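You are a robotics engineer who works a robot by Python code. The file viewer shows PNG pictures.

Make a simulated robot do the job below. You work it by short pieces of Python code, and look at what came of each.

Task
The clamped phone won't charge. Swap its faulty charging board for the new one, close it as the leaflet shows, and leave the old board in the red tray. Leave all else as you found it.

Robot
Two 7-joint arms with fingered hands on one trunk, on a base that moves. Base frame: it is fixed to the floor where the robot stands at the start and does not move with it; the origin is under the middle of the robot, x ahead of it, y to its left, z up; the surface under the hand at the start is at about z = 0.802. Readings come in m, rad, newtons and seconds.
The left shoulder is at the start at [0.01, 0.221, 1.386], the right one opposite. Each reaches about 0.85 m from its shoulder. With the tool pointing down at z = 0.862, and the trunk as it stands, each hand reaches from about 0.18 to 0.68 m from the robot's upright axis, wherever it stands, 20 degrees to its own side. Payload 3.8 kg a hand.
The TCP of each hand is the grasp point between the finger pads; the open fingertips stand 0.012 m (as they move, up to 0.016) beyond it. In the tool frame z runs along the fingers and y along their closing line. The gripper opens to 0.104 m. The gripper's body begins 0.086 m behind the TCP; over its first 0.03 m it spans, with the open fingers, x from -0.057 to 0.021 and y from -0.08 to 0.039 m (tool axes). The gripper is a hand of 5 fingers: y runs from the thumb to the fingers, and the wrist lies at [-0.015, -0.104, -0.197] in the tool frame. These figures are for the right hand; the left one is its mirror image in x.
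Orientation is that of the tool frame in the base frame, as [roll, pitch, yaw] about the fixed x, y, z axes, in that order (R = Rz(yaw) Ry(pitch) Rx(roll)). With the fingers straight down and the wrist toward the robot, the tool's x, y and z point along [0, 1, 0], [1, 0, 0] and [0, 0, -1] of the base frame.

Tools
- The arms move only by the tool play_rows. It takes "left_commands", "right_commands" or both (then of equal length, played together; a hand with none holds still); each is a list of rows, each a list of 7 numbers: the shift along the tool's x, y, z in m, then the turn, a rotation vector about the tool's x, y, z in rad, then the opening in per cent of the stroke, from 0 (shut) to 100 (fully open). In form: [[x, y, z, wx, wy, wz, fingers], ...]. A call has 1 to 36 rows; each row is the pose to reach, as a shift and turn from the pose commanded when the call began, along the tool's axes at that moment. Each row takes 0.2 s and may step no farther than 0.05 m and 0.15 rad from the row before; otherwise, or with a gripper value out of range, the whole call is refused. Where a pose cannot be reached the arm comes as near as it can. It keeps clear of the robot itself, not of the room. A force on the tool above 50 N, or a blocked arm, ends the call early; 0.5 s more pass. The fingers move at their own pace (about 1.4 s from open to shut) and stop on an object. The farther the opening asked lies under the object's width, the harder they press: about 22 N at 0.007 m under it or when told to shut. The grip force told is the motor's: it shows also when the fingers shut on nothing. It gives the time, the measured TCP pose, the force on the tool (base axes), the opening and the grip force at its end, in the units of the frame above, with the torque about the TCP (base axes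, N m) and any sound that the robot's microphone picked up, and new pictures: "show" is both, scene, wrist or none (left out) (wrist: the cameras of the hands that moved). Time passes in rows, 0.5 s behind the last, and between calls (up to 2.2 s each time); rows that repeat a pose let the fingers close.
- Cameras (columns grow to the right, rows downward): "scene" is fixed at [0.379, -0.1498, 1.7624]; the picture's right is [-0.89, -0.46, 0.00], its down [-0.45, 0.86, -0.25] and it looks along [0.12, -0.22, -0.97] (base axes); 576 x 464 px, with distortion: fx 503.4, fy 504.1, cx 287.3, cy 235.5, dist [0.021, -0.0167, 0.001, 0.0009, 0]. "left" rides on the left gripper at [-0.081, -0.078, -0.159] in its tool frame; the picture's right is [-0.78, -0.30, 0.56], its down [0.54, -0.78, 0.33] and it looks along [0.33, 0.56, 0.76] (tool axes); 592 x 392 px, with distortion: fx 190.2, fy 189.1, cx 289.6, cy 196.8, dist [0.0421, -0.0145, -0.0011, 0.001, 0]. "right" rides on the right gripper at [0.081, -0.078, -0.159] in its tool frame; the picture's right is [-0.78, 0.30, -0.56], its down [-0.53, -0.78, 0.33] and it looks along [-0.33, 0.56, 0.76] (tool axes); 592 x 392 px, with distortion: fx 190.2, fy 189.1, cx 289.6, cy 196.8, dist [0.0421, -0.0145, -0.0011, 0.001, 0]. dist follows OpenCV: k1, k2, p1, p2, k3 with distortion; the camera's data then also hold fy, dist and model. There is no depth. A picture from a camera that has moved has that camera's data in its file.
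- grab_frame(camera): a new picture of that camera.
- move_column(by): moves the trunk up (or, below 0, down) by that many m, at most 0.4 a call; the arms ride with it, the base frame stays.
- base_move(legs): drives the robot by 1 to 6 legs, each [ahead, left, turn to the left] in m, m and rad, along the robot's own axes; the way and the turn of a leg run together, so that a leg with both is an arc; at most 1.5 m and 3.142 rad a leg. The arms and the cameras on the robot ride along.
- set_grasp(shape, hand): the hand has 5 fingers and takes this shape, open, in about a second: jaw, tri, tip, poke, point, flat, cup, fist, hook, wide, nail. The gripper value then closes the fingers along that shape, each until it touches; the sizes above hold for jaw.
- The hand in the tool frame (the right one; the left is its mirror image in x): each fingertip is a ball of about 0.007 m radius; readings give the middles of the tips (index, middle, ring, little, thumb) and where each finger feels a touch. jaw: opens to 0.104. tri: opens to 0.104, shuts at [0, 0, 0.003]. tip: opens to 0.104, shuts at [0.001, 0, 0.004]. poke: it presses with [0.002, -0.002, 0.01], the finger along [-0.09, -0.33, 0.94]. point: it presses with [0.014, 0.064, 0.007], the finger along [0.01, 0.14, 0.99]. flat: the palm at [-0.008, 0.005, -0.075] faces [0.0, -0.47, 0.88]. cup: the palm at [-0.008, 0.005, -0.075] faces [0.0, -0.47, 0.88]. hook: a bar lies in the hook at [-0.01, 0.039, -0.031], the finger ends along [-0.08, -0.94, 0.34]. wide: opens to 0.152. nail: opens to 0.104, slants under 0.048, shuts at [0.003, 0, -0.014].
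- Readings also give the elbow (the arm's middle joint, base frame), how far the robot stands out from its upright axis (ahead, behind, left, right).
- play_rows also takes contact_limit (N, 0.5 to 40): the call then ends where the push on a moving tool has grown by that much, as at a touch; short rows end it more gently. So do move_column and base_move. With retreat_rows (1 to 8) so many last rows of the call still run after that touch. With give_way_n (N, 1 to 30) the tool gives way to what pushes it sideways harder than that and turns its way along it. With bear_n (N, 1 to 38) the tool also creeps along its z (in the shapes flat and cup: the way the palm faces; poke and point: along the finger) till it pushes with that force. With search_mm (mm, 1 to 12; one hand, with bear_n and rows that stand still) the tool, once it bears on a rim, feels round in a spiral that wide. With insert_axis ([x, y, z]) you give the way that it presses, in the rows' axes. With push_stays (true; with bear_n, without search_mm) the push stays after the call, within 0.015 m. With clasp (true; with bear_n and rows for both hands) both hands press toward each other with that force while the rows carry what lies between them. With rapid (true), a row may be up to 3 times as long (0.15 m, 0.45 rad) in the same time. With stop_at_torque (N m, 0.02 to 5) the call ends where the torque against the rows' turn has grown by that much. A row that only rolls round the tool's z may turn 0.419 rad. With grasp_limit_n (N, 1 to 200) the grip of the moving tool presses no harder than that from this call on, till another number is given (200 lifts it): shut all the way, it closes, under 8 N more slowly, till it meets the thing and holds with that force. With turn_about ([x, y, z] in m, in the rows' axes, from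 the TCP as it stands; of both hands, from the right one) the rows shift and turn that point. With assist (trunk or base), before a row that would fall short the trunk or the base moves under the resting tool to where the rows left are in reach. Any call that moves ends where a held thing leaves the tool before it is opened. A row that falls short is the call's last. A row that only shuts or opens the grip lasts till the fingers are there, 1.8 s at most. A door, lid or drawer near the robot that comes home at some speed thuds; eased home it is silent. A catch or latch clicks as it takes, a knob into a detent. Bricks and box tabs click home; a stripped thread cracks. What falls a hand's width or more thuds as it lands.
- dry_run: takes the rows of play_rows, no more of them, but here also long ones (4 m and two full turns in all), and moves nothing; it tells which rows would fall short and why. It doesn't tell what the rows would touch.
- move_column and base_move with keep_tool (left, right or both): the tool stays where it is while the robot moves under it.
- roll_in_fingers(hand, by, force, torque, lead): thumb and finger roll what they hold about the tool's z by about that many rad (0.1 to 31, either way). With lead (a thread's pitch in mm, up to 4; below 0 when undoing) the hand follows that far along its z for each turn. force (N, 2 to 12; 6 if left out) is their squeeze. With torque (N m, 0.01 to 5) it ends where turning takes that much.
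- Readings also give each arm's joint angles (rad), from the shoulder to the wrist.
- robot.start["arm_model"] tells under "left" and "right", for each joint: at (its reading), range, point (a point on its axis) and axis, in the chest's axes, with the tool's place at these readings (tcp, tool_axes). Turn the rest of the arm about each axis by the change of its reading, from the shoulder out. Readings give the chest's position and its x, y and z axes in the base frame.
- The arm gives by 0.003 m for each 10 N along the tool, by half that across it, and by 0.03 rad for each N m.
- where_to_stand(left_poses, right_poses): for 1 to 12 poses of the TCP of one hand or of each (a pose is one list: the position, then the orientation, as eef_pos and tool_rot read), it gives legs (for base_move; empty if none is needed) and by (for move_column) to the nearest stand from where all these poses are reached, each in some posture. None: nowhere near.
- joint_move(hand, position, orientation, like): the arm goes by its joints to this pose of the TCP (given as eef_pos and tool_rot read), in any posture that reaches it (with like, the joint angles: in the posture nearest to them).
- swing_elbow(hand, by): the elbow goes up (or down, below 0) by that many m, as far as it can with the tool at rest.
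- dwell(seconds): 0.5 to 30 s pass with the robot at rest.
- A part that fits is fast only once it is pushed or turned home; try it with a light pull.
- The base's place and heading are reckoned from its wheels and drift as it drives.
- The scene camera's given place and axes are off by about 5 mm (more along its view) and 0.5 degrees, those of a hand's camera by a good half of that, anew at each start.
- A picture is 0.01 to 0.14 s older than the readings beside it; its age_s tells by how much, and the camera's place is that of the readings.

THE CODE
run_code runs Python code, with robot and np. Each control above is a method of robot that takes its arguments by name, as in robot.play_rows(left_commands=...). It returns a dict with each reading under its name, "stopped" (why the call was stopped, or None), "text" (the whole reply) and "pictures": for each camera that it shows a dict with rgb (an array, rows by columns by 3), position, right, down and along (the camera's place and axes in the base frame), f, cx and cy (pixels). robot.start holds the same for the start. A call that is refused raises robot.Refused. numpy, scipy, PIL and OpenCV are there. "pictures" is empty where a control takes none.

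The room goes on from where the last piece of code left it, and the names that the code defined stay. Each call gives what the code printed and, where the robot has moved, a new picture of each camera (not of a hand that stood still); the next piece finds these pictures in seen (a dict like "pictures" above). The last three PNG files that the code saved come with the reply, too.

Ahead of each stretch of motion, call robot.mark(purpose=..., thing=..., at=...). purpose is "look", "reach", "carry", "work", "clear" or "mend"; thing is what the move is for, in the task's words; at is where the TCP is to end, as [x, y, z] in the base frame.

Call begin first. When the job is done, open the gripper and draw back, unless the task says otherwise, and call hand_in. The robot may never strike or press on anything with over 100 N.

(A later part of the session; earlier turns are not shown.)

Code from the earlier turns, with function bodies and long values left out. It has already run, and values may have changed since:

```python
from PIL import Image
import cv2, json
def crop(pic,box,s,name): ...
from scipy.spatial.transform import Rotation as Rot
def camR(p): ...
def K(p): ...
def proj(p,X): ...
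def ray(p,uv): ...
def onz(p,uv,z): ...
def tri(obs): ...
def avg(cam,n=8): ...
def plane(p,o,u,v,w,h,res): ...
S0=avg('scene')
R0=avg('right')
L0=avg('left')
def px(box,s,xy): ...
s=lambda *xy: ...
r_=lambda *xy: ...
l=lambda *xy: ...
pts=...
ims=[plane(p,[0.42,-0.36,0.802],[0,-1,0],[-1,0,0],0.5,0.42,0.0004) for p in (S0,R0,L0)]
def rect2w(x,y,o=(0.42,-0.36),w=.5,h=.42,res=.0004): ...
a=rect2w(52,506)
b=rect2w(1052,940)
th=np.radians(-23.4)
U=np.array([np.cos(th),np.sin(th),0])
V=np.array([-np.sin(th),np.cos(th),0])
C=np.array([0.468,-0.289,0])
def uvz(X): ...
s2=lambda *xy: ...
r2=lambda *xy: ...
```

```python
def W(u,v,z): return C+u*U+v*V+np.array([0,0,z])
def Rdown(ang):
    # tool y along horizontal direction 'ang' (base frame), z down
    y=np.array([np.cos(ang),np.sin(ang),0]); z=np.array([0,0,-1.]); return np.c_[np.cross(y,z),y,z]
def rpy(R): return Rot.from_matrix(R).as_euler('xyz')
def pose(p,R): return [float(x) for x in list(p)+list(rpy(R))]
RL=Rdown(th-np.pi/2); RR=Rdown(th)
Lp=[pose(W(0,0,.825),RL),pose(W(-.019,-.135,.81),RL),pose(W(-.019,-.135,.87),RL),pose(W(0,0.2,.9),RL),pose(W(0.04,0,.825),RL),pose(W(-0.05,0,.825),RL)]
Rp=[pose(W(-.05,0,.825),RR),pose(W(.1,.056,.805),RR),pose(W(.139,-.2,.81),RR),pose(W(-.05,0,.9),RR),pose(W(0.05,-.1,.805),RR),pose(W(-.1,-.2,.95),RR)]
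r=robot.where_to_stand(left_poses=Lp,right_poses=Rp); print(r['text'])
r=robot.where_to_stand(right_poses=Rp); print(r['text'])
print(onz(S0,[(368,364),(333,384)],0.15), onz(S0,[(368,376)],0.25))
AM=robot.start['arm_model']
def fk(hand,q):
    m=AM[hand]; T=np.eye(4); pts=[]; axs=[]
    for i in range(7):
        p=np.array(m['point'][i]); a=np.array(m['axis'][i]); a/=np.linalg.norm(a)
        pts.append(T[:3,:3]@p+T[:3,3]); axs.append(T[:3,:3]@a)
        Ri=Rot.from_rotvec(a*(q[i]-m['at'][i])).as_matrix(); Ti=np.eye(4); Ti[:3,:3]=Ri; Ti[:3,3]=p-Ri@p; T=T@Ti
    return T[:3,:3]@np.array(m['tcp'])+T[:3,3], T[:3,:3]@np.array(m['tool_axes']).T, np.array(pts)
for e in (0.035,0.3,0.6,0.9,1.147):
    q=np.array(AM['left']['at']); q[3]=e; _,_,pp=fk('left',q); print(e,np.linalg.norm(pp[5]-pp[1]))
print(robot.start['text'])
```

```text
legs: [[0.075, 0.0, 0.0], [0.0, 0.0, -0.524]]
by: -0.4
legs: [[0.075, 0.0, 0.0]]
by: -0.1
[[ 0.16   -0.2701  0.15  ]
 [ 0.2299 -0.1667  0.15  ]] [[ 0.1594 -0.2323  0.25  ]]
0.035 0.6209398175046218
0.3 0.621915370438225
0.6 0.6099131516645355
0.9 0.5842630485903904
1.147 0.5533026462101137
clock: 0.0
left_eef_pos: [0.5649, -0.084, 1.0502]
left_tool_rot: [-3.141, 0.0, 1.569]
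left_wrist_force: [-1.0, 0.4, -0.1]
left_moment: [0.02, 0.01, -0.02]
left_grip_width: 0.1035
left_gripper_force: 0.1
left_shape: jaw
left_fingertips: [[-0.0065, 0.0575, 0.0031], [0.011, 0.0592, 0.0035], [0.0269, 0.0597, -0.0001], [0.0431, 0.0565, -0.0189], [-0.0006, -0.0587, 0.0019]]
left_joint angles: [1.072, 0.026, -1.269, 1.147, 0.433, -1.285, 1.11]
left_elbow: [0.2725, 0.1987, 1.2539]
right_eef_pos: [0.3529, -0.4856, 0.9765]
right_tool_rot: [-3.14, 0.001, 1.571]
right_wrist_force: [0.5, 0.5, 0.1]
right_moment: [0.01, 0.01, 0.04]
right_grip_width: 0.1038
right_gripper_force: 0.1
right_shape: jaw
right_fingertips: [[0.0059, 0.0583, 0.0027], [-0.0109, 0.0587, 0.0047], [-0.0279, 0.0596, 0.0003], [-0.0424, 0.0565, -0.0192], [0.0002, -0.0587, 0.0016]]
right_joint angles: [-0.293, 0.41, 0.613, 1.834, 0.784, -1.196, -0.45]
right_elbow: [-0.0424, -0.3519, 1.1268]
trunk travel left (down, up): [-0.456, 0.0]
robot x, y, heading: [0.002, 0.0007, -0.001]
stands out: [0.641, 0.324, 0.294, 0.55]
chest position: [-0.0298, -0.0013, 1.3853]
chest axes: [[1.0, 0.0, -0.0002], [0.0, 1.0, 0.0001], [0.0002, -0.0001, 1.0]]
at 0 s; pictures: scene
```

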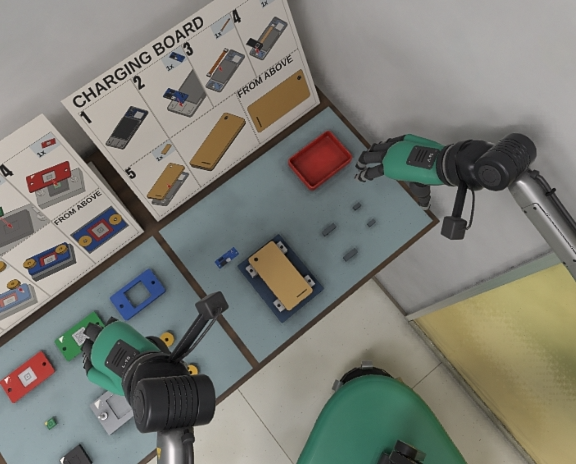

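```python
from scipy.spatial.transform import Slerp
from scipy.interpolate import CubicSpline, PchipInterpolator
ST=dict(robot.start); LOG=[]
def upd(r,show=True):
    for k,v in r.items():
        if k not in('pictures','arm_model'): ST[k]=v
    LOG.append({k:v for k,v in r.items() if k!='pictures'})
    if show: print(r['text'])
    return r
def cur(h): return np.array(ST[h+'_eef_pos'],float), Rot.from_euler('xyz',ST[h+'_tool_rot']).as_matrix()
def brief(h,r=None):
    p,R=cur(h); ang=np.degrees(np.arctan2(R[:,1]@V,R[:,1]@U))
    print(h,'uvz',uvz(p)[0],'yaw %.2f'%ang,'z-axis(u,v) %.4f %.4f'%(R[:,2]@U,R[:,2]@V),'F',ST[h+'_wrist_force'],'w',ST[h+'_grip_width'],'gf',ST[h+'_gripper_force'],'elbow',uvz(ST[h+'_elbow'])[0],'stop',ST.get('stopped'))
def path(h,wps,grip,step=0.03,astep=0.12,n=None,ease=True,hold=0):
    """wps: list of (p,R); smooth rows from the present pose; grip: number or (g0,g1[,s0,s1])"""
    p0,R0=cur(h); Ps=[p0]+[np.asarray(w[0],float) for w in wps]; Rs=[R0]+[w[1] for w in wps]
    d=[max(np.linalg.norm(Ps[i+1]-Ps[i])/step,Rot.from_matrix(Rs[i].T@Rs[i+1]).magnitude()/astep,1e-3) for i in range(len(wps))]
    t=np.r_[0,np.cumsum(d)]; T=t[-1]
    f=PchipInterpolator(t,np.array(Ps)) if len(Ps)>2 else (lambda x:Ps[0]+(Ps[1]-Ps[0])*x/T)
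    sl=Slerp(t,Rot.from_matrix(np.array(Rs)))
    n=n or max(2,int(np.ceil(T))+(2 if ease else 0))
    w=np.ones(n)
    if ease and n>=5: w[0]=w[-1]=.35; w[1]=w[-2]=.75
    ss=np.cumsum(w)/w.sum(); rows=[]
    for x in ss:
        tt=min(x*T,T); p=f(tt); R=sl(tt).as_matrix()
        if np.isscalar(grip): g=grip
        else:
            a,b=(grip[2],grip[3]) if len(grip)>2 else (0,1); g=grip[0]+(grip[1]-grip[0])*np.clip((x-a)/(b-a),0,1)
        rows.append([float(v) for v in list(R0.T@(p-p0))+list(Rot.from_matrix(R0.T@R).as_rotvec())+[g]])
    return rows+[rows[-1]]*hold
def play(h,rows,show=False,**k):
    r=upd(robot.play_rows(**{h+'_commands':rows},**k),show); brief(h); return r
def fl(p): return [round(float(x),4) for x in p]
tgt=W(-0.02,-0.21,1.0)
rows=path('right',[(tgt,RR)],100)
print(robot.dry_run(right_commands=rows)['text'])
robot.mark(purpose='clear',thing='right hand away from the wall before the robot turns to the phone',at=fl(tgt))
r=play('right',rows,True)
R1=avg('right')
```

```text
every row is in reach
right fingertips at the last pose, as now bent (base frame): [[0.422, -0.492, 0.997], [0.416, -0.508, 0.996], [0.409, -0.524, 1.0], [0.401, -0.537, 1.019], [0.312, -0.451, 0.998]]
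clock: 1.6
left_eef_pos: [0.5651, -0.0841, 1.0499]
left_tool_rot: [-3.141, 0.0, 1.569]
left_wrist_force: [-0.2, 0.3, -0.3]
left_moment: [0.0, -0.04, -0.03]
left_grip_width: 0.1035
left_gripper_force: 0.0
left_shape: jaw
left_fingertips: [[-0.0065, 0.0575, 0.0031], [0.011, 0.0592, 0.0035], [0.0269, 0.0597, -0.0001], [0.0431, 0.0565, -0.0189], [-0.0006, -0.0587, 0.0019]]
left_joint angles: [1.072, 0.024, -1.269, 1.145, 0.431, -1.285, 1.11]
left_elbow: [0.2725, 0.1987, 1.2539]
right_eef_pos: [0.3652, -0.4738, 0.9979]
right_tool_rot: [3.141, -0.005, 1.159]
right_wrist_force: [0.0, 0.1, -0.4]
right_moment: [-0.01, 0.0, 0.01]
right_grip_width: 0.1038
right_gripper_force: 0.1
right_shape: jaw
right_fingertips: [[0.0059, 0.0583, 0.0027], [-0.0109, 0.0587, 0.0047], [-0.0279, 0.0596, 0.0003], [-0.0424, 0.0565, -0.0192], [0.0002, -0.0587, 0.0016]]
right_joint angles: [-0.223, 0.278, 0.564, 1.986, 0.367, -1.271, 0.023]
right_elbow: [-0.0261, -0.3159, 1.1129]
right joints allow a turn about the tool's z of: [3.665, -3.491]
trunk travel left (down, up): [-0.456, 0.0]
robot x, y, heading: [0.002, 0.0007, -0.001]
stands out: [0.641, 0.324, 0.294, 0.547]
chest position: [-0.0298, -0.0012, 1.3853]
chest axes: [[1.0, 0.0, -0.0002], [0.0, 1.0, 0.0001], [0.0002, -0.0001, 1.0]]
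right uvz [-0.021  -0.2104  0.9979] yaw -0.19 z-axis(u,v) 0.0006 0.0050 F [0.0, 0.1, -0.4] w 0.1038 gf 0.1 elbow [-0.4428 -0.2209  1.1129] stop None
at 2 s; pictures: scene, right
```

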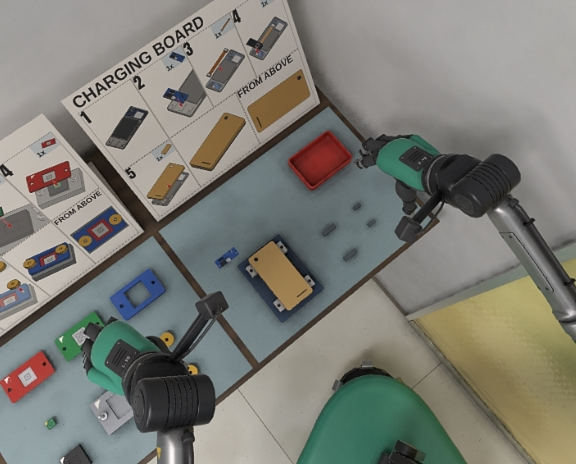

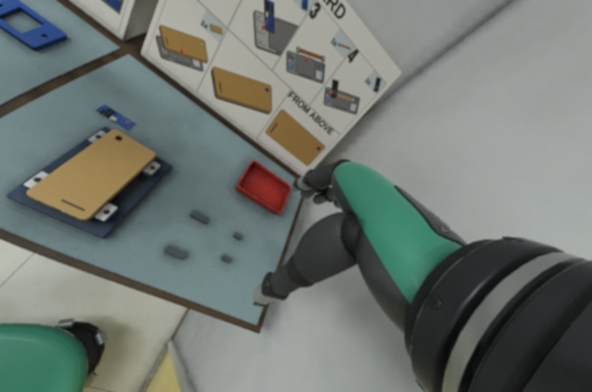

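```python
goal=W(-0.43,0.11,0)[:2]-np.array(ST['robot x, y, heading'][:2]); turn=-0.58
c,s_=np.cos(-turn/2),np.sin(-turn/2); way=np.array([[c,-s_],[s_,c]])@goal*(abs(turn/2)/np.sin(abs(turn/2)))
print(goal,way)
robot.mark(purpose='reach',thing='the clamped phone (stand where both hands reach it)',at=fl(cur('left')[0]))
r=upd(robot.base_move(legs=[[float(way[0]),float(way[1]),turn]],keep_tool='both'))
brief('left');brief('right')
```

```text
[ 0.1151 -0.018 ] [0.117  0.0159]
clock: 6.8
left_eef_pos: [0.5643, -0.0735, 1.0502]
left_tool_rot: [3.139, 0.0, 1.583]
left_wrist_force: [0.1, 0.1, -0.2]
left_moment: [-0.01, 0.04, -0.01]
left_grip_width: 0.1035
left_gripper_force: 0.1
left_shape: jaw
left_fingertips: [[-0.0065, 0.0575, 0.0031], [0.011, 0.0592, 0.0035], [0.0269, 0.0597, -0.0001], [0.0431, 0.0565, -0.0189], [-0.0006, -0.0587, 0.0019]]
left_joint angles: [0.724, 0.899, -1.126, 2.168, 0.374, -1.703, 1.644]
left_elbow: [0.4726, 0.2678, 1.2435]
right_eef_pos: [0.3729, -0.4681, 0.9975]
right_tool_rot: [3.139, -0.005, 1.174]
right_wrist_force: [0.2, 0.0, 0.2]
right_moment: [0.04, 0.0, -0.01]
right_grip_width: 0.1038
right_gripper_force: 0.0
right_shape: jaw
right_fingertips: [[0.0059, 0.0583, 0.0027], [-0.0109, 0.0587, 0.0047], [-0.0279, 0.0596, 0.0003], [-0.0424, 0.0565, -0.0192], [0.0002, -0.0587, 0.0016]]
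right_joint angles: [0.012, 0.246, 0.023, 1.936, 0.326, -1.295, -0.089]
right_elbow: [-0.0058, -0.2843, 1.1013]
trunk travel left (down, up): [-0.457, 0.0]
robot x, y, heading: [0.1139, -0.0153, -0.561]
stands out: [0.538, 0.377, 0.503, 0.356]
chest position: [0.0882, -0.0003, 1.3866]
chest axes: [[0.8457, -0.5337, 0.0001], [0.5337, 0.8457, 0.0], [-0.0001, 0.0, 1.0]]
left uvz [0.0028 0.236  1.0502] yaw 24.10 z-axis(u,v) 0.0024 0.0011 F [0.1, 0.1, -0.2] w 0.1035 gf 0.1 elbow [-0.2169  0.5128  1.2435] stop None
right uvz [-0.0161 -0.2021  0.9975] yaw 0.66 z-axis(u,v) 0.0025 0.0050 F [0.2, 0.0, 0.2] w 0.1038 gf 0.0 elbow [-0.4367 -0.1839  1.1013] stop None
at 7 s; pictures: scene, right, left
```

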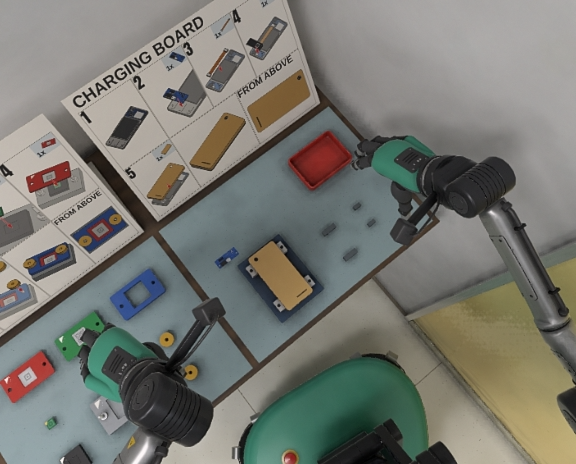

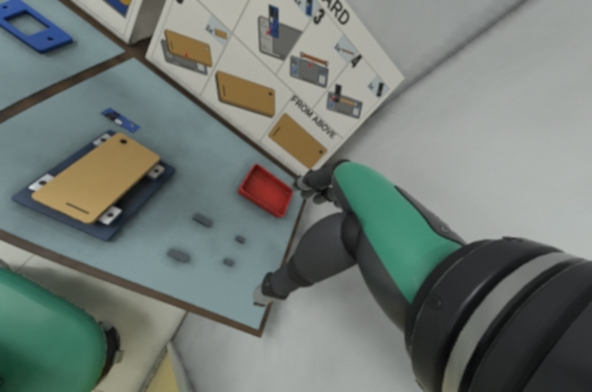

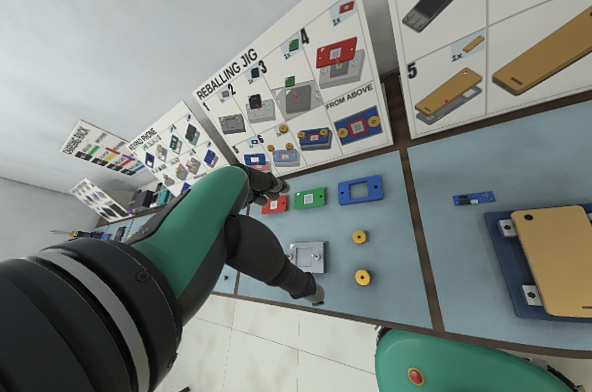

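```python
R2=avg('right'); L2=avg('left')
r=robot.where_to_stand(left_poses=Lp,right_poses=Rp[:5]); print(r['text'])
r=robot.where_to_stand(left_poses=Lp); print(r['text'])
r=robot.where_to_stand(right_poses=Rp[:5]); print(r['text'])
rows=path('left',[(W(0,0.06,0.98),RL)],90)
print(len(rows),robot.dry_run(left_commands=rows)['text'])
rows=path('left',[(W(0,0.03,0.92),RL),(W(0,0,0.83),RL)],90)
print(len(rows),robot.dry_run(left_commands=rows)['text'])
```

```text
legs: []
by: -0.3
legs: []
by: -0.3
legs: []
by: -0.2
19 every row is in reach
left fingertips at the last pose, as now bent (base frame): [[0.463, -0.285, 0.977], [0.478, -0.293, 0.976], [0.494, -0.301, 0.98], [0.509, -0.304, 0.999], [0.515, -0.18, 0.978]]
22 every row is in reach
left fingertips at the last pose, as now bent (base frame): [[0.439, -0.34, 0.827], [0.455, -0.348, 0.826], [0.47, -0.356, 0.83], [0.485, -0.359, 0.849], [0.491, -0.235, 0.828]]
at 7 s; pictures: scene
```

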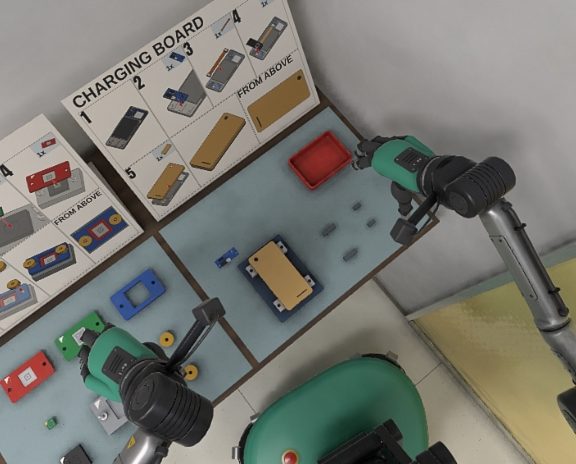

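```python
tgt=W(0,0.075,0.99)
rows=path('left',[(tgt,RL)],100,astep=0.13)
robot.mark(purpose='reach',thing='back cover of the phone',at=fl(tgt))
r=play('left',rows)
L3=avg('left')
r=upd(robot.move_column(by=-0.22,keep_tool='both'))
brief('left');brief('right')
L4=avg('left'); R3=avg('right')
crop(L4,(0,0,592,392),2,'a.png')
```

```text
left uvz [-0.0005  0.0745  0.9906] yaw -90.03 z-axis(u,v) -0.0010 0.0046 F [0.1, -0.3, 0.2] w 0.1035 gf 0.1 elbow [-0.1557  0.4492  1.2552] stop None
clock: 14.8
left_eef_pos: [0.4986, -0.2213, 0.99]
left_tool_rot: [-3.138, -0.001, -0.408]
left_wrist_force: [-0.3, 0.1, -0.1]
left_moment: [0.01, 0.0, 0.01]
left_grip_width: 0.1035
left_gripper_force: 0.1
left_shape: jaw
left_fingertips: [[-0.0065, 0.0575, 0.0031], [0.011, 0.0592, 0.0035], [0.0269, 0.0597, -0.0001], [0.0431, 0.0565, -0.0189], [-0.0006, -0.0587, 0.0019]]
left_joint angles: [1.424, 0.789, -1.176, 1.957, 1.653, -1.21, -0.311]
left_elbow: [0.5582, 0.1882, 1.1113]
right_eef_pos: [0.3727, -0.4677, 0.9995]
right_tool_rot: [3.139, -0.005, 1.174]
right_wrist_force: [-0.4, 0.1, -0.3]
right_moment: [-0.04, -0.01, 0.02]
right_grip_width: 0.1038
right_gripper_force: 0.1
right_shape: jaw
right_fingertips: [[0.0059, 0.0583, 0.0027], [-0.0109, 0.0587, 0.0047], [-0.0279, 0.0596, 0.0003], [-0.0424, 0.0565, -0.0192], [0.0002, -0.0587, 0.0016]]
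right_joint angles: [0.545, 0.312, 0.086, 2.262, 0.475, -2.007, 0.068]
right_elbow: [0.1022, -0.379, 0.917]
trunk travel left (down, up): [-0.237, 0.22]
robot x, y, heading: [0.1138, -0.0153, -0.559]
stands out: [0.538, 0.377, 0.482, 0.376]
chest position: [0.1201, -0.0195, 1.1641]
chest axes: [[0.8389, -0.5292, -0.1273], [0.5336, 0.8458, 0.0], [0.1077, -0.0679, 0.9919]]
left uvz [0.0012 0.0743 0.99  ] yaw -89.98 z-axis(u,v) 0.0010 0.0036 F [-0.3, 0.1, -0.1] w 0.1035 gf 0.1 elbow [-0.1067  0.4738  1.1113] stop None
right uvz [-0.0165 -0.2019  0.9995] yaw 0.66 z-axis(u,v) 0.0025 0.0050 F [-0.4, 0.1, -0.3] w 0.1038 gf 0.1 elbow [-0.3    -0.2279  0.917 ] stop None
at 15 s; pictures: scene, left, a.png
```

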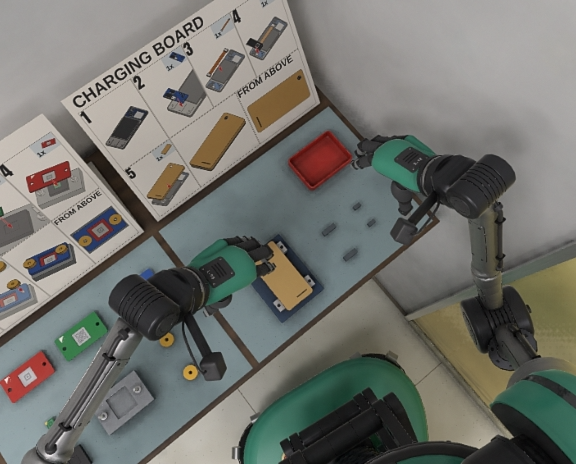

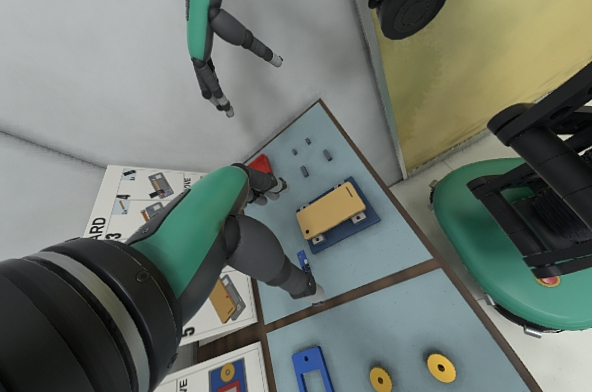

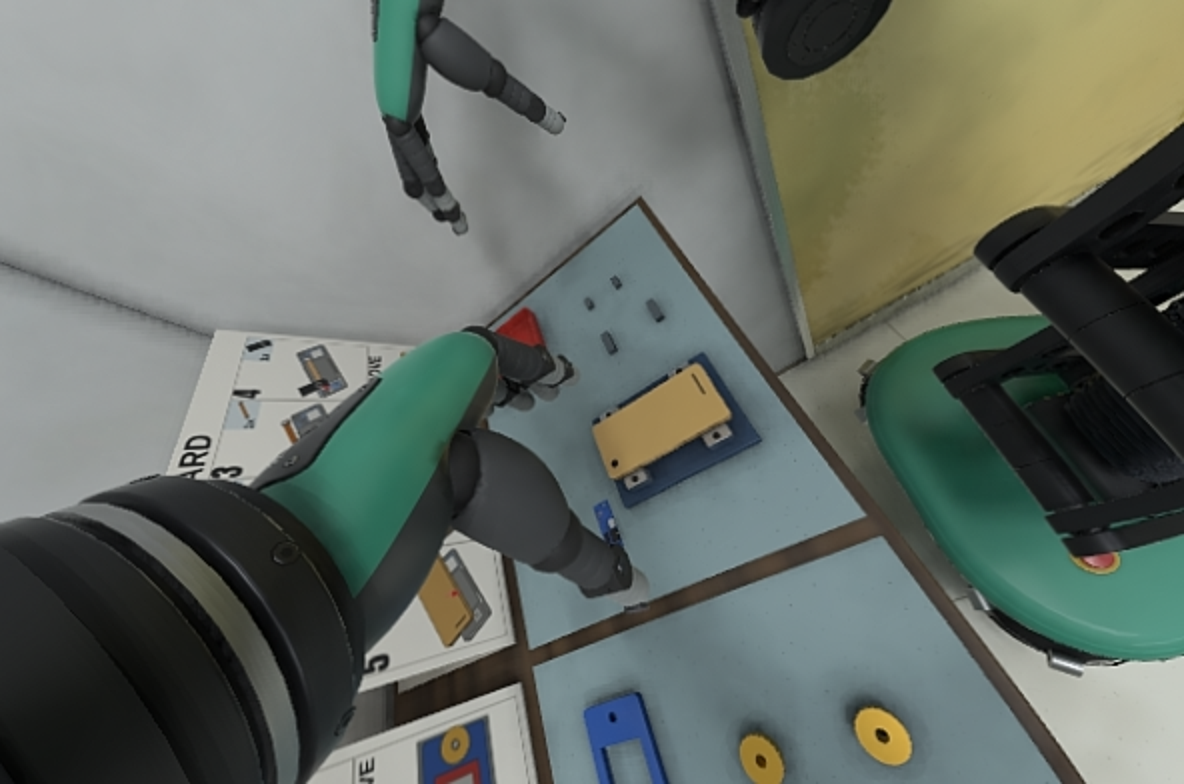

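```python
tgt=W(0,0.005,0.895)
robot.mark(purpose='reach',thing='back cover of the phone',at=fl(tgt))
r=upd(robot.set_grasp(shape='tri',hand='left'),False); print(ST['left_fingertips'])
r=play('left',path('left',[(tgt,RL)],(100,80)))
print(ST['left_fingertips'])
L5=avg('left'); R4=avg('right')
crop(L5,(220,130,420,300),6,'a.png')
```

```text
[[-0.0087, 0.0572, 0.0041], [0.0086, 0.0592, 0.0042], [0.0255, -0.0078, -0.0517], [0.0368, -0.0086, -0.0574], [-0.0006, -0.0587, 0.0019]]
left uvz [-0.0015  0.0033  0.8964] yaw -90.03 z-axis(u,v) -0.0000 -0.0046 F [0.2, 0.6, 0.1] w 0.0845 gf 0.1 elbow [-0.097   0.4186  1.0649] stop None
[[-0.0092, 0.0479, 0.0032], [0.009, 0.0483, 0.0041], [0.0253, -0.0067, -0.0562], [0.0369, -0.0085, -0.0619], [-0.0001, -0.0473, 0.0041]]
at 17 s; pictures: scene, left, a.png
```

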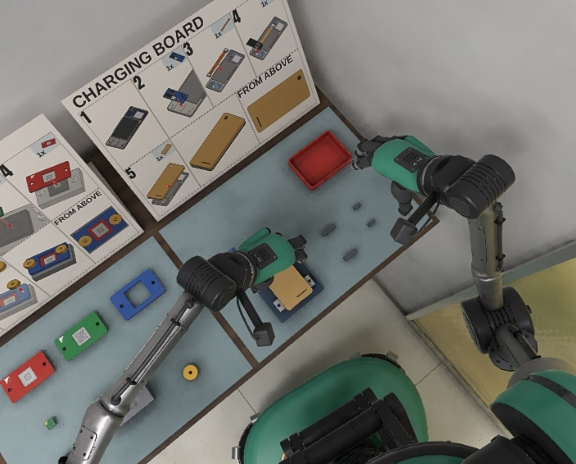

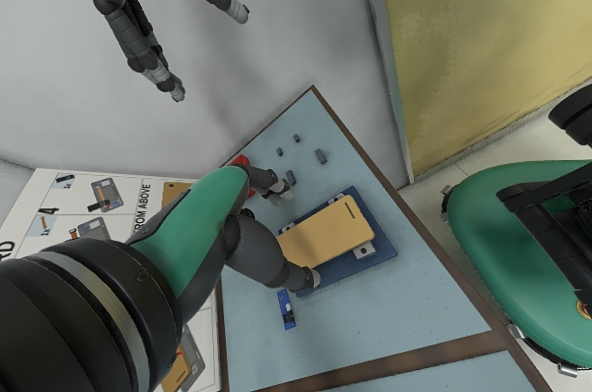

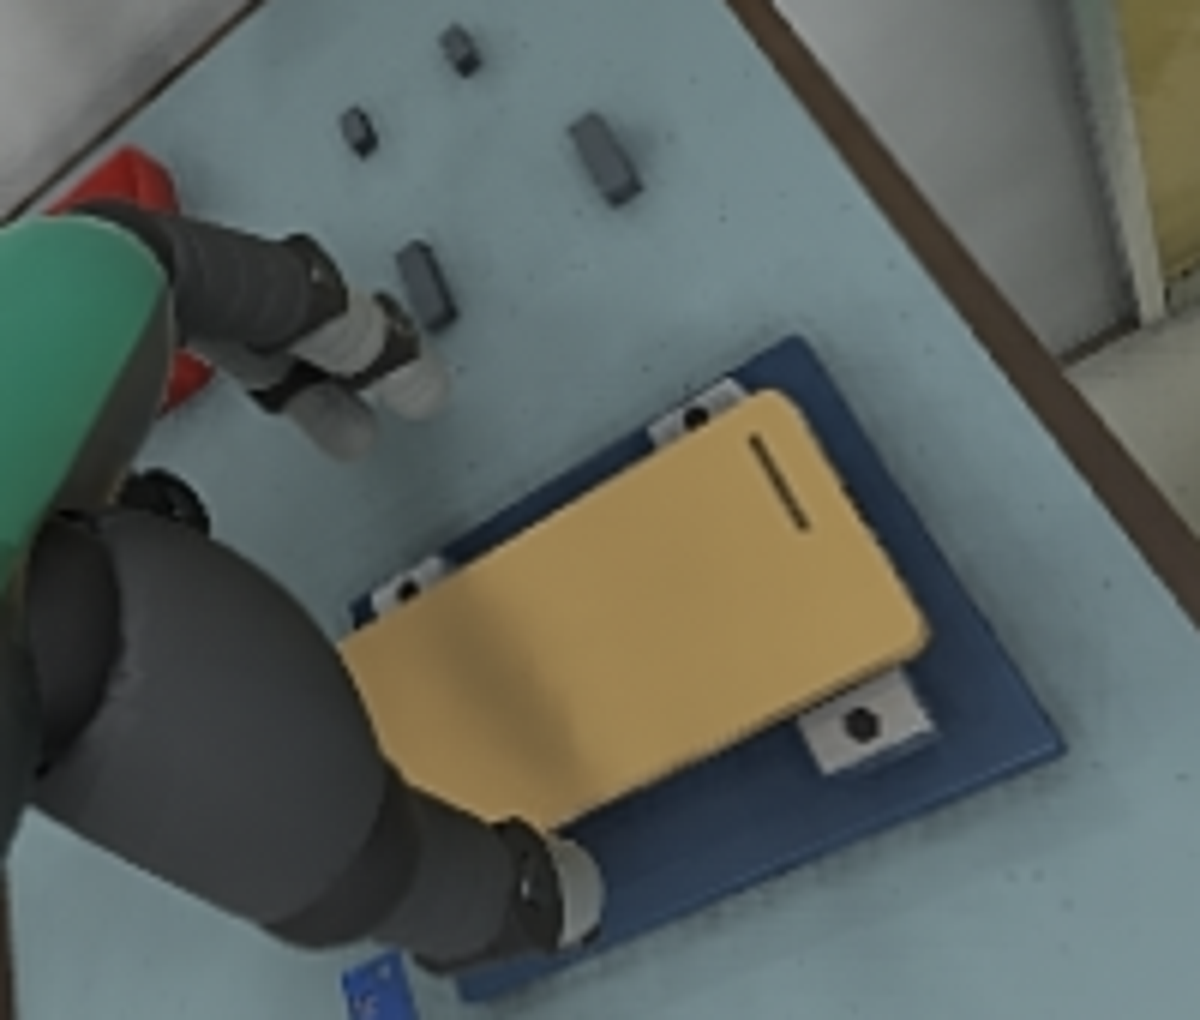

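```python
from scipy.optimize import least_squares
from scipy import ndimage as ndi, sparse
PICS={}
def reg(name,p,cam,pre=False):
    p['cam']=cam; p['pre']=pre; p['name']=name; p['gray']=np.asarray(p['rgb'],np.float32).mean(2); PICS[name]=p; return p
for n,p,c,pre in [('S0',S0,'scene',0),('R0',R0,'right',1),('L0',L0,'left',1),('R1',R1,'right',1),('R2',R2,'right',0),('L2',L2,'left',0),('L3',L3,'left',0),('L4',L4,'left',0),('R3',R3,'right',0),('L5',L5,'left',0),('R4',R4,'right',0)]: reg(n,p,c,bool(pre))
CAL={'scene':np.zeros(6),'left':np.zeros(6),'right':np.zeros(6),'pre':np.zeros(3)}; DP={}
SIG={'scene':0.7,'left':0.5,'right':1.35}
def cal(p,CAL_=None,dp=None):
    c=(CAL_ or CAL); x=c[p['cam']]; R=camR(p); U_,_,Vt=np.linalg.svd(R); R=U_@Vt
    pos=p['position']+R.T@x[:3]; R=Rot.from_rotvec(x[3:]).as_matrix()@R
    if p.get('pre'):
        Z=Rot.from_rotvec([0,0,c['pre'][2]]).as_matrix(); pos=Z@(pos-C)+C+np.r_[c['pre'][:2],0]; R=R@Z.T
    if dp is None: dp=DP.get(p.get('name'))
    if dp is not None: pos=pos+dp[:3]; R=R@Rot.from_rotvec(dp[3:]).as_matrix().T
    q=dict(p); q['position']=pos; q['right'],q['down'],q['along']=R; return q
EZ=np.array([0,0,1.])
def patch(q,X,e1,e2,half,res,key='gray'):
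    a=np.arange(-int(half/res),int(half/res)+1)*res; A,B=np.meshgrid(a,a)
    uv=proj(q,(X+A[...,None]*e1+B[...,None]*e2).reshape(-1,3)).reshape(A.shape+(2,)).astype(np.float32)
    h,w=q['gray'].shape; ok=uv[...,0].min()>0 and uv[...,0].max()<w-1 and uv[...,1].min()>0 and uv[...,1].max()<h-1 and (X-q['position'])@q['along']>0.03
    im=ndi.map_coordinates(q[key],[uv[...,1],uv[...,0]],order=3,mode='nearest')
    J=np.c_[proj(q,X+res*e1)[0]-proj(q,X)[0],proj(q,X+res*e2)[0]-proj(q,X)[0]]; Ji=np.linalg.inv(J)
    return im.astype(np.float32),ok,Ji@Ji.T*SIG[q['cam']]**2
def blurS(im,S):
    k=int(min(3*np.sqrt(np.linalg.eigvalsh(S).max()),30))+1; a=np.arange(-k,k+1); A,B=np.meshgrid(a,a); Si=np.linalg.inv(S+np.eye(2)*.05)
    g=np.exp(-.5*(Si[0,0]*A*A+2*Si[0,1]*A*B+Si[1,1]*B*B)); return cv2.filter2D(im,-1,(g/g.sum()).astype(np.float32),borderType=cv2.BORDER_REPLICATE)
def match(qr,qt,X,e1,e2,half,search,res=0.0004):
    a,oka,Sa=patch(qr,X,e1,e2,half+search+.002,res); b,okb,Sb=patch(qt,X,e1,e2,half+search+.002,res)
    if not(oka and okb): return None
    a=blurS(a,Sb); b=blurS(b,Sa); c=a.shape[0]//2; hh=int(half/res); ss=int(search/res)
    m=cv2.matchTemplate(b[c-hh-ss:c+hh+ss+1,c-hh-ss:c+hh+ss+1],a[c-hh:c+hh+1,c-hh:c+hh+1],cv2.TM_CCOEFF_NORMED)
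    j,i=np.unravel_index(m.argmax(),m.shape)
    if min(i,j)<1 or max(i,j)>=2*ss: return None
    g=np.array([m[j,i+1]-m[j,i-1],m[j+1,i]-m[j-1,i]])/2; hxy=(m[j+1,i+1]+m[j-1,i-1]-m[j+1,i-1]-m[j-1,i+1])/4
    H=np.array([[m[j,i+1]+m[j,i-1]-2*m[j,i],hxy],[hxy,m[j+1,i]+m[j-1,i]-2*m[j,i]]]); ev=np.linalg.eigvalsh(-H)
    if ev[0]<=0 or ev[0]/ev[1]<0.06: return None
    d=(np.array([i,j])-ss-np.linalg.solve(H,g))*res
    return proj(qt,X+d[0]*e1+d[1]*e2)[0],float(m.max()),d
FE={}
def addf(name,ref,uv,z=None,half=.006,leaf=False,mat=False):
    q=cal(PICS[ref])
    if leaf:
        e2=np.sin(np.radians(30))*U+np.cos(np.radians(30))*EZ; n=np.cross(V,e2); d=ray(q,uv)[0]; X=q['position']+d*((W(.3045,0,.927)-q['position'])@n)/(d@n); e=(V,e2)
    else: X=onz(q,uv,z)[0]; e=(U,V)
    FE[name]=dict(X=X,ref=ref,uv=np.array(uv,float),e=e,half=half,obs={},mat=mat)
sp=lambda *xy:px((200,220),8,xy)
for n,xy,z,hf in [('UL',(410,404),.825,.0055),('UR',(652,216),.825,.0055),('LR',(876,486),.825,.0055),('LL',(631,684),.825,.0055),('lens',(448,315),.833,.007),('slotL',(782,611),.833,.007),('slotR',(848,558),.833,.007),('nbR',(275,258),.8035,.012),('nbL',(150,345),.804,.012)]: addf(n,'S0',sp(*xy),z,hf)
for n,xy in [('m1',(1036,725)),('m2',(1728,437)),('m3',(640,463))]: pass
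for n,uv in [('m1',(259,362.5)),('m2',(432,218.5)),('m3',(160,232)),('m4',(152,236.5)),('m5',(251.5,367.5)),('m6',(329,107))]: addf(n,'S0',uv,.802,.011,mat=True)
mask=np.zeros(S0['gray'].shape,np.uint8); cv2.fillPoly(mask,[np.array([(72,102),(215,8),(280,8),(312,98),(158,212)])],1)
for i,uv in enumerate(cv2.goodFeaturesToTrack(cv2.GaussianBlur(S0['gray'],(0,0),1.2),45,.02,14,mask=mask).reshape(-1,2)): addf('lf%d'%i,'S0',uv,leaf=True,half=.012)
def observe(names=None,search=.007,thr=.9,feats=None):
    Q={n:cal(p) for n,p in PICS.items()}
    for k,f in FE.items():
        if feats and k not in feats: continue
        f['obs'][f['ref']]=proj(Q[f['ref']],f['X'])[0] if False else f['uv']
        qr=Q[f['ref']]; nn=np.cross(*f['e']); d=ray(qr,f['uv'])[0]; X=qr['position']+d*((f['X']-qr['position'])@nn)/(d@nn)
        for n in (names or PICS):
            if n==f['ref']: continue
            f['obs'].pop(n,None)
            m=match(qr,Q[n],X,*f['e'],f['half'],search)
            if m and m[1]>thr: f['obs'][n]=m[0]
import time; t=time.time(); observe(); print(time.time()-t)
for n in PICS: print(n,[k for k,f in FE.items() if n in f['obs']])
```

```text
16.522382974624634
S0 ['UL', 'UR', 'LR', 'LL', 'lens', 'slotL', 'slotR', 'nbR', 'nbL', 'm1', 'm2', 'm3', 'm4', 'm5', 'm6', 'lf0', 'lf1', 'lf2', 'lf3', 'lf4', 'lf5', 'lf6', 'lf7', 'lf8', 'lf9', 'lf10', 'lf11', 'lf12', 'lf13', 'lf14', 'lf15', 'lf16', 'lf17', 'lf18', 'lf19', 'lf20', 'lf21', 'lf22', 'lf23', 'lf24', 'lf25', 'lf26', 'lf27', 'lf28', 'lf29', 'lf30', 'lf31', 'lf32', 'lf33', 'lf34', 'lf35', 'lf36', 'lf37', 'lf38', 'lf39', 'lf40', 'lf41', 'lf42', 'lf43', 'lf44']
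R0 ['LL', 'lens', 'slotL', 'slotR', 'nbR', 'nbL', 'm3', 'm4', 'lf3', 'lf6', 'lf7', 'lf8', 'lf9', 'lf10', 'lf12', 'lf13', 'lf14', 'lf15', 'lf16', 'lf17', 'lf18', 'lf20', 'lf22', 'lf24', 'lf25', 'lf26', 'lf27', 'lf29', 'lf31', 'lf32', 'lf33', 'lf35', 'lf36', 'lf37', 'lf38', 'lf39', 'lf40', 'lf41', 'lf42', 'lf43']
L0 ['UL', 'LL', 'lens', 'nbR', 'nbL', 'm1', 'm3', 'm4', 'm5', 'lf13', 'lf17', 'lf20', 'lf27', 'lf33', 'lf34', 'lf35', 'lf37', 'lf42']
R1 ['UL', 'LR', 'LL', 'lens', 'slotL', 'slotR', 'nbR', 'nbL', 'm3', 'm4', 'lf15', 'lf16', 'lf18', 'lf20', 'lf25', 'lf26', 'lf29', 'lf31', 'lf32', 'lf33', 'lf35', 'lf37', 'lf40', 'lf42', 'lf43']
R2 ['UL', 'LR', 'LL', 'lens', 'slotL', 'slotR', 'nbR', 'nbL', 'm2', 'm3', 'm4', 'lf10', 'lf15', 'lf16', 'lf17', 'lf18', 'lf20', 'lf23', 'lf25', 'lf26', 'lf27', 'lf28', 'lf29', 'lf31', 'lf32', 'lf33', 'lf35', 'lf36', 'lf37', 'lf38', 'lf39', 'lf40', 'lf41', 'lf42', 'lf43']
L2 ['UL', 'LL', 'lens', 'nbR', 'nbL', 'm1', 'm3', 'm4', 'm5', 'lf13', 'lf17', 'lf20', 'lf27', 'lf33', 'lf34', 'lf35', 'lf37', 'lf42']
L3 ['UL', 'LL', 'lens', 'slotL', 'slotR', 'nbR', 'm1', 'm2', 'm3', 'm4', 'm5', 'lf6', 'lf10', 'lf17', 'lf20', 'lf23', 'lf26', 'lf29', 'lf39', 'lf41', 'lf42']
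L4 ['UL', 'LL', 'lens', 'slotL', 'slotR', 'nbR', 'm1', 'm2', 'm3', 'm4', 'm5', 'lf6', 'lf10', 'lf17', 'lf20', 'lf23', 'lf26', 'lf29', 'lf39', 'lf41', 'lf42']
R3 ['LL', 'lens', 'slotL', 'slotR', 'nbR', 'nbL', 'm2', 'm3', 'm4', 'lf10', 'lf15', 'lf16', 'lf17', 'lf18', 'lf20', 'lf23', 'lf25', 'lf26', 'lf27', 'lf28', 'lf29', 'lf31', 'lf32', 'lf33', 'lf35', 'lf36', 'lf37', 'lf38', 'lf39', 'lf40', 'lf41', 'lf42', 'lf43']
L5 ['UR', 'LL', 'slotL', 'slotR', 'nbL', 'm1', 'm2', 'lf10', 'lf16', 'lf23', 'lf26', 'lf28', 'lf29', 'lf36', 'lf39', 'lf41']
R4 ['LL', 'slotL', 'slotR', 'm2', 'lf10', 'lf15', 'lf16', 'lf17', 'lf18', 'lf20', 'lf23', 'lf25', 'lf26', 'lf27', 'lf28', 'lf29', 'lf31', 'lf32', 'lf33', 'lf35', 'lf36', 'lf37', 'lf38', 'lf39', 'lf40', 'lf41', 'lf42', 'lf43']
at 17 s; pictures: none, as the robot has not moved
```

```python
def BA(verbose=True):
    ks=[k for k,f in FE.items() if len(f['obs'])>=3]; ns=[n for n in PICS if PICS[n]['cam']!='scene']
    x0=np.r_[CAL['scene'],CAL['left'],CAL['right'],CAL['pre'],np.concatenate([DP.get(n,np.zeros(6)) for n in ns]),np.concatenate([FE[k]['X'] for k in ks])]
    o=21+6*len(ns)
    ob={n:([i for i,k in enumerate(ks) if n in FE[k]['obs']]) for n in PICS}
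    uvs={n:np.array([FE[ks[i]]['obs'][n] for i in ob[n]]) for n in PICS}
    mi=[i for i,k in enumerate(ks) if FE[k]['mat']]
    def un(x): return {'scene':x[:6],'left':x[6:12],'right':x[12:18],'pre':x[18:21]},{n:x[21+6*i:27+6*i] for i,n in enumerate(ns)},x[o:].reshape(-1,3)
    def res(x,det=False):
        c,dp,X=un(x); out=[]; D={}
        for n,p in PICS.items():
            if not ob[n]: continue
            e=proj(cal(p,c,dp.get(n,np.zeros(6))),X[ob[n]])-uvs[n]; D[n]=e
            e=e/0.12; nr=np.linalg.norm(e,axis=1,keepdims=True)+1e-9; out.append((e*np.sqrt(4*np.log1p(nr**2/4))/nr).ravel())
        if det: return D
        out+=[c['scene']/np.r_[.004,.004,.007,[.007]*3],c['left']/np.r_[[.003]*3,[.005]*3],c['right']/np.r_[[.003]*3,[.005]*3],c['pre']/[.005,.005,.01]]
        out+=[dp[n]/np.r_[[.00025]*3,[.0008]*3] for n in ns]
        out.append((X[mi,2]-X[mi,2].mean())/.0004); out.append([(X[mi,2].mean()-.802)/.001])
        return np.concatenate(out)
    sol=least_squares(res,x0,x_scale=1e-3,max_nfev=25)
    c,dp,X=un(sol.x); CAL.update(c); DP.update(dp)
    for k,x in zip(ks,X): FE[k]['X']=x
    cov=np.linalg.inv(sol.jac.T@sol.jac); sd=np.sqrt(np.diag(cov))
    if verbose:
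        for i,k in enumerate(c): print(k,c[k]*1e3,'+-',np.round(sd[6*i:6*i+len(c[k])]*1e3,2))
        for n,e in res(sol.x,True).items(): print(n,len(e),'med px %.2f'%np.median(np.linalg.norm(e,axis=1)),np.round(dp.get(n,np.zeros(6))*1e3,2))
        for i,k in enumerate(ks):
            if not k.startswith('lf') and not k.startswith('sp'): print(k,uvz(X[i])[0]*1e3,np.round(sd[o+3*i:o+3*i+3]*1e3,2),len(FE[k]['obs']))
t=time.time(); BA(False); print(time.time()-t); observe(search=.003); BA()
```

```text
15.792617082595825
scene [-0.9889  1.7903 -5.3292 -3.7338 -5.3445 -0.4387] +- [1.13 1.37 1.68 1.37 1.28 1.86]
left [ 1.049  -0.673  -3.5025 -1.8001  4.9686  3.2326] +- [0.6  0.44 0.78 1.24 0.91 1.5 ]
right [-0.7553  3.1611  1.7773  1.4728 -2.66   -0.7663] +- [0.81 0.63 0.85 1.44 1.06 1.53]
pre [0.5651 2.7343 2.9974] +- [0.26 0.27 0.6 ]
S0 42 med px 0.07 [0. 0. 0. 0. 0. 0.]
R0 37 med px 0.08 [ 0.01 -0.13  0.04 -0.38 -1.66 -0.62]
L0 18 med px 0.05 [-0.21 -0.1   0.07 -0.31  0.63 -0.36]
R1 36 med px 0.04 [ 0.2   0.24  0.37  0.1  -0.17  0.65]
R2 37 med px 0.05 [-0.46  0.08  0.11  1.3   0.44  0.07]
L2 18 med px 0.07 [ 0.19  0.1  -0.18  0.03 -0.23 -0.15]
L3 22 med px 0.09 [ 0.45  0.37 -0.1   0.38 -0.67  0.49]
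L4 22 med px 0.07 [-0.19 -0.37  0.16 -0.83  0.7   0.  ]
R3 35 med px 0.04 [ 0.11 -0.24 -0.25 -0.06  0.17  0.37]
L5 18 med px 0.10 [-0.28  0.01  0.06 -0.17 -0.12  0.1 ]
R4 30 med px 0.05 [ 0.18  0.05 -0.3  -0.4   0.94 -0.52]
UL [ 40.1536  32.3278 827.2963] [0.35 0.33 0.94] 8
LR [-44.3942 -40.9375 825.4551] [0.44 0.39 1.09] 4
LL [-44.1852  33.0559 826.4503] [0.3  0.29 0.95] 11
lens [ 49.8144  12.6017 835.7608] [0.38 0.36 0.94] 9
slotL [-54.2043  -4.0452 835.7957] [0.35 0.34 0.95] 9
slotR [-54.3162 -23.996  835.8222] [0.38 0.36 0.95] 9
nbR [ 94.5354  33.5019 802.1025] [0.41 0.4  0.95] 9
nbL [ 96.0456  70.8395 803.0563] [0.39 0.38 0.95] 8
m1 [-101.5062  126.2043  802.0156] [0.25 0.25 0.95] 6
m2 [-101.1017 -315.061   801.5845] [0.91 0.82 0.95] 9
m3 [218.986  122.7791 802.1628] [0.55 0.57 0.94] 9
m4 [221.7372 140.3577 801.8164] [0.56 0.57 0.94] 9
m5 [-99.3951 142.8026 802.0304] [0.26 0.25 0.96] 6
at 17 s; pictures: none, as the robot has not moved
```

```python
from PIL import ImageDraw
def top(p,u0,v0,z,w,h,res=0.0001,grid=0.01,gain=1.0,gam=1.0):
    """picture up = +u, picture right = -v ; labels in mm"""
    q=cal(p); im=plane(q,W(u0,v0,z),-V,-U,w,h,res)
    im=(255*np.clip(gain*im/255.,0,1)**gam).astype(np.uint8); im=Image.fromarray(im); d=ImageDraw.Draw(im,'RGBA')
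    if grid:
        for v in np.arange(np.ceil((v0-w/2)/grid),(v0+w/2)/grid)*grid:
            x=(v0+w/2-v)/res; d.line([x,0,x,im.height],fill=(255,255,0,70)); d.text((x+2,2),'%d'%round(v*1e3),fill=(255,255,0,255))
        for u in np.arange(np.ceil((u0-h/2)/grid),(u0+h/2)/grid)*grid:
            y=(u0+h/2-u)/res; d.line([0,y,im.width,y],fill=(255,255,0,70)); d.text((2,y+2),'%d'%round(u*1e3),fill=(255,255,0,255))
    return im
def hcat(ims,name):
    o=Image.new('RGB',(sum(i.width for i in ims),max(i.height for i in ims))); x=0
    for i in ims: o.paste(i,(x,0)); x+=i.width
    o.save(name)
hcat([top(p,0,0,.8358,.1,.16,.00018) for p in (S0,L2,L5)],'a.png')
def tipsW(h):
    p,R=cur(h); return p+np.array(ST[h+'_fingertips'])@R.T
def over(p,box,s,name=None,pts=(),balls=(),lines=(),gain=1.0,gam=1.0):
    q=cal(p); a=np.asarray(p['rgb'],np.float32)[box[1]:box[3],box[0]:box[2]]
    a=cv2.resize(a,None,fx=s,fy=s,interpolation=cv2.INTER_CUBIC); im=Image.fromarray((255*np.clip(gain*a/255,0,1)**gam).astype(np.uint8)); d=ImageDraw.Draw(im,'RGBA')
    f=lambda X:(proj(q,X)-np.array(box[:2])+.5)*s-.5
    for X in pts: x,y=f(X)[0]; d.ellipse([x-2,y-2,x+2,y+2],fill=(255,0,0,255))
    for X in balls:
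        n=X-q['position']; n/=np.linalg.norm(n); e1=np.cross(n,EZ); e1/=np.linalg.norm(e1); e2=np.cross(n,e1); t=np.linspace(0,2*np.pi,40)[:,None]
        d.line([tuple(x) for x in f(X+.007*(np.cos(t)*e1+np.sin(t)*e2))],fill=(255,255,0,200))
    for L in lines: d.line([tuple(x) for x in f(np.array(L))],fill=(0,255,0,170))
    if name: im.save(name)
    return im
over(L5,(250,160,340,305),8,'b.png',balls=tipsW('left')[[0,1,4]])
def side(p,X,e1,w,h,res=.0001,gain=1.,gam=1.):
    im=plane(cal(p),X,e1,-EZ,w,h,res); im=Image.fromarray((255*np.clip(gain*im/255.,0,1)**gam).astype(np.uint8)); d=ImageDraw.Draw(im,'RGBA')
    for z in np.arange(np.ceil((X[2]-h/2)/.005),(X[2]+h/2)/.005)*.005:
        y=(X[2]+h/2-z)/res; d.line([0,y,im.width,y],fill=(255,255,0,70)); d.text((2,y+1),'%d'%round(z*1e3),fill=(255,255,0,255))
    return im
def vcat(ims,name):
    o=Image.new('RGB',(max(i.width for i in ims),sum(i.height for i in ims))); y=0
    for i in ims: o.paste(i,(0,y)); y+=i.height
    o.save(name)
vcat([side(L5,W(0,.0255,.828),-U,.14,.03,gam=.7),side(L4,W(0,.0255,.828),-U,.14,.03,gam=.7),side(R0,W(0,-.0335,.828),U,.14,.03,gam=.7)],'c.png')
```

```text
at 17 s; pictures: a.png, b.png, c.png
```

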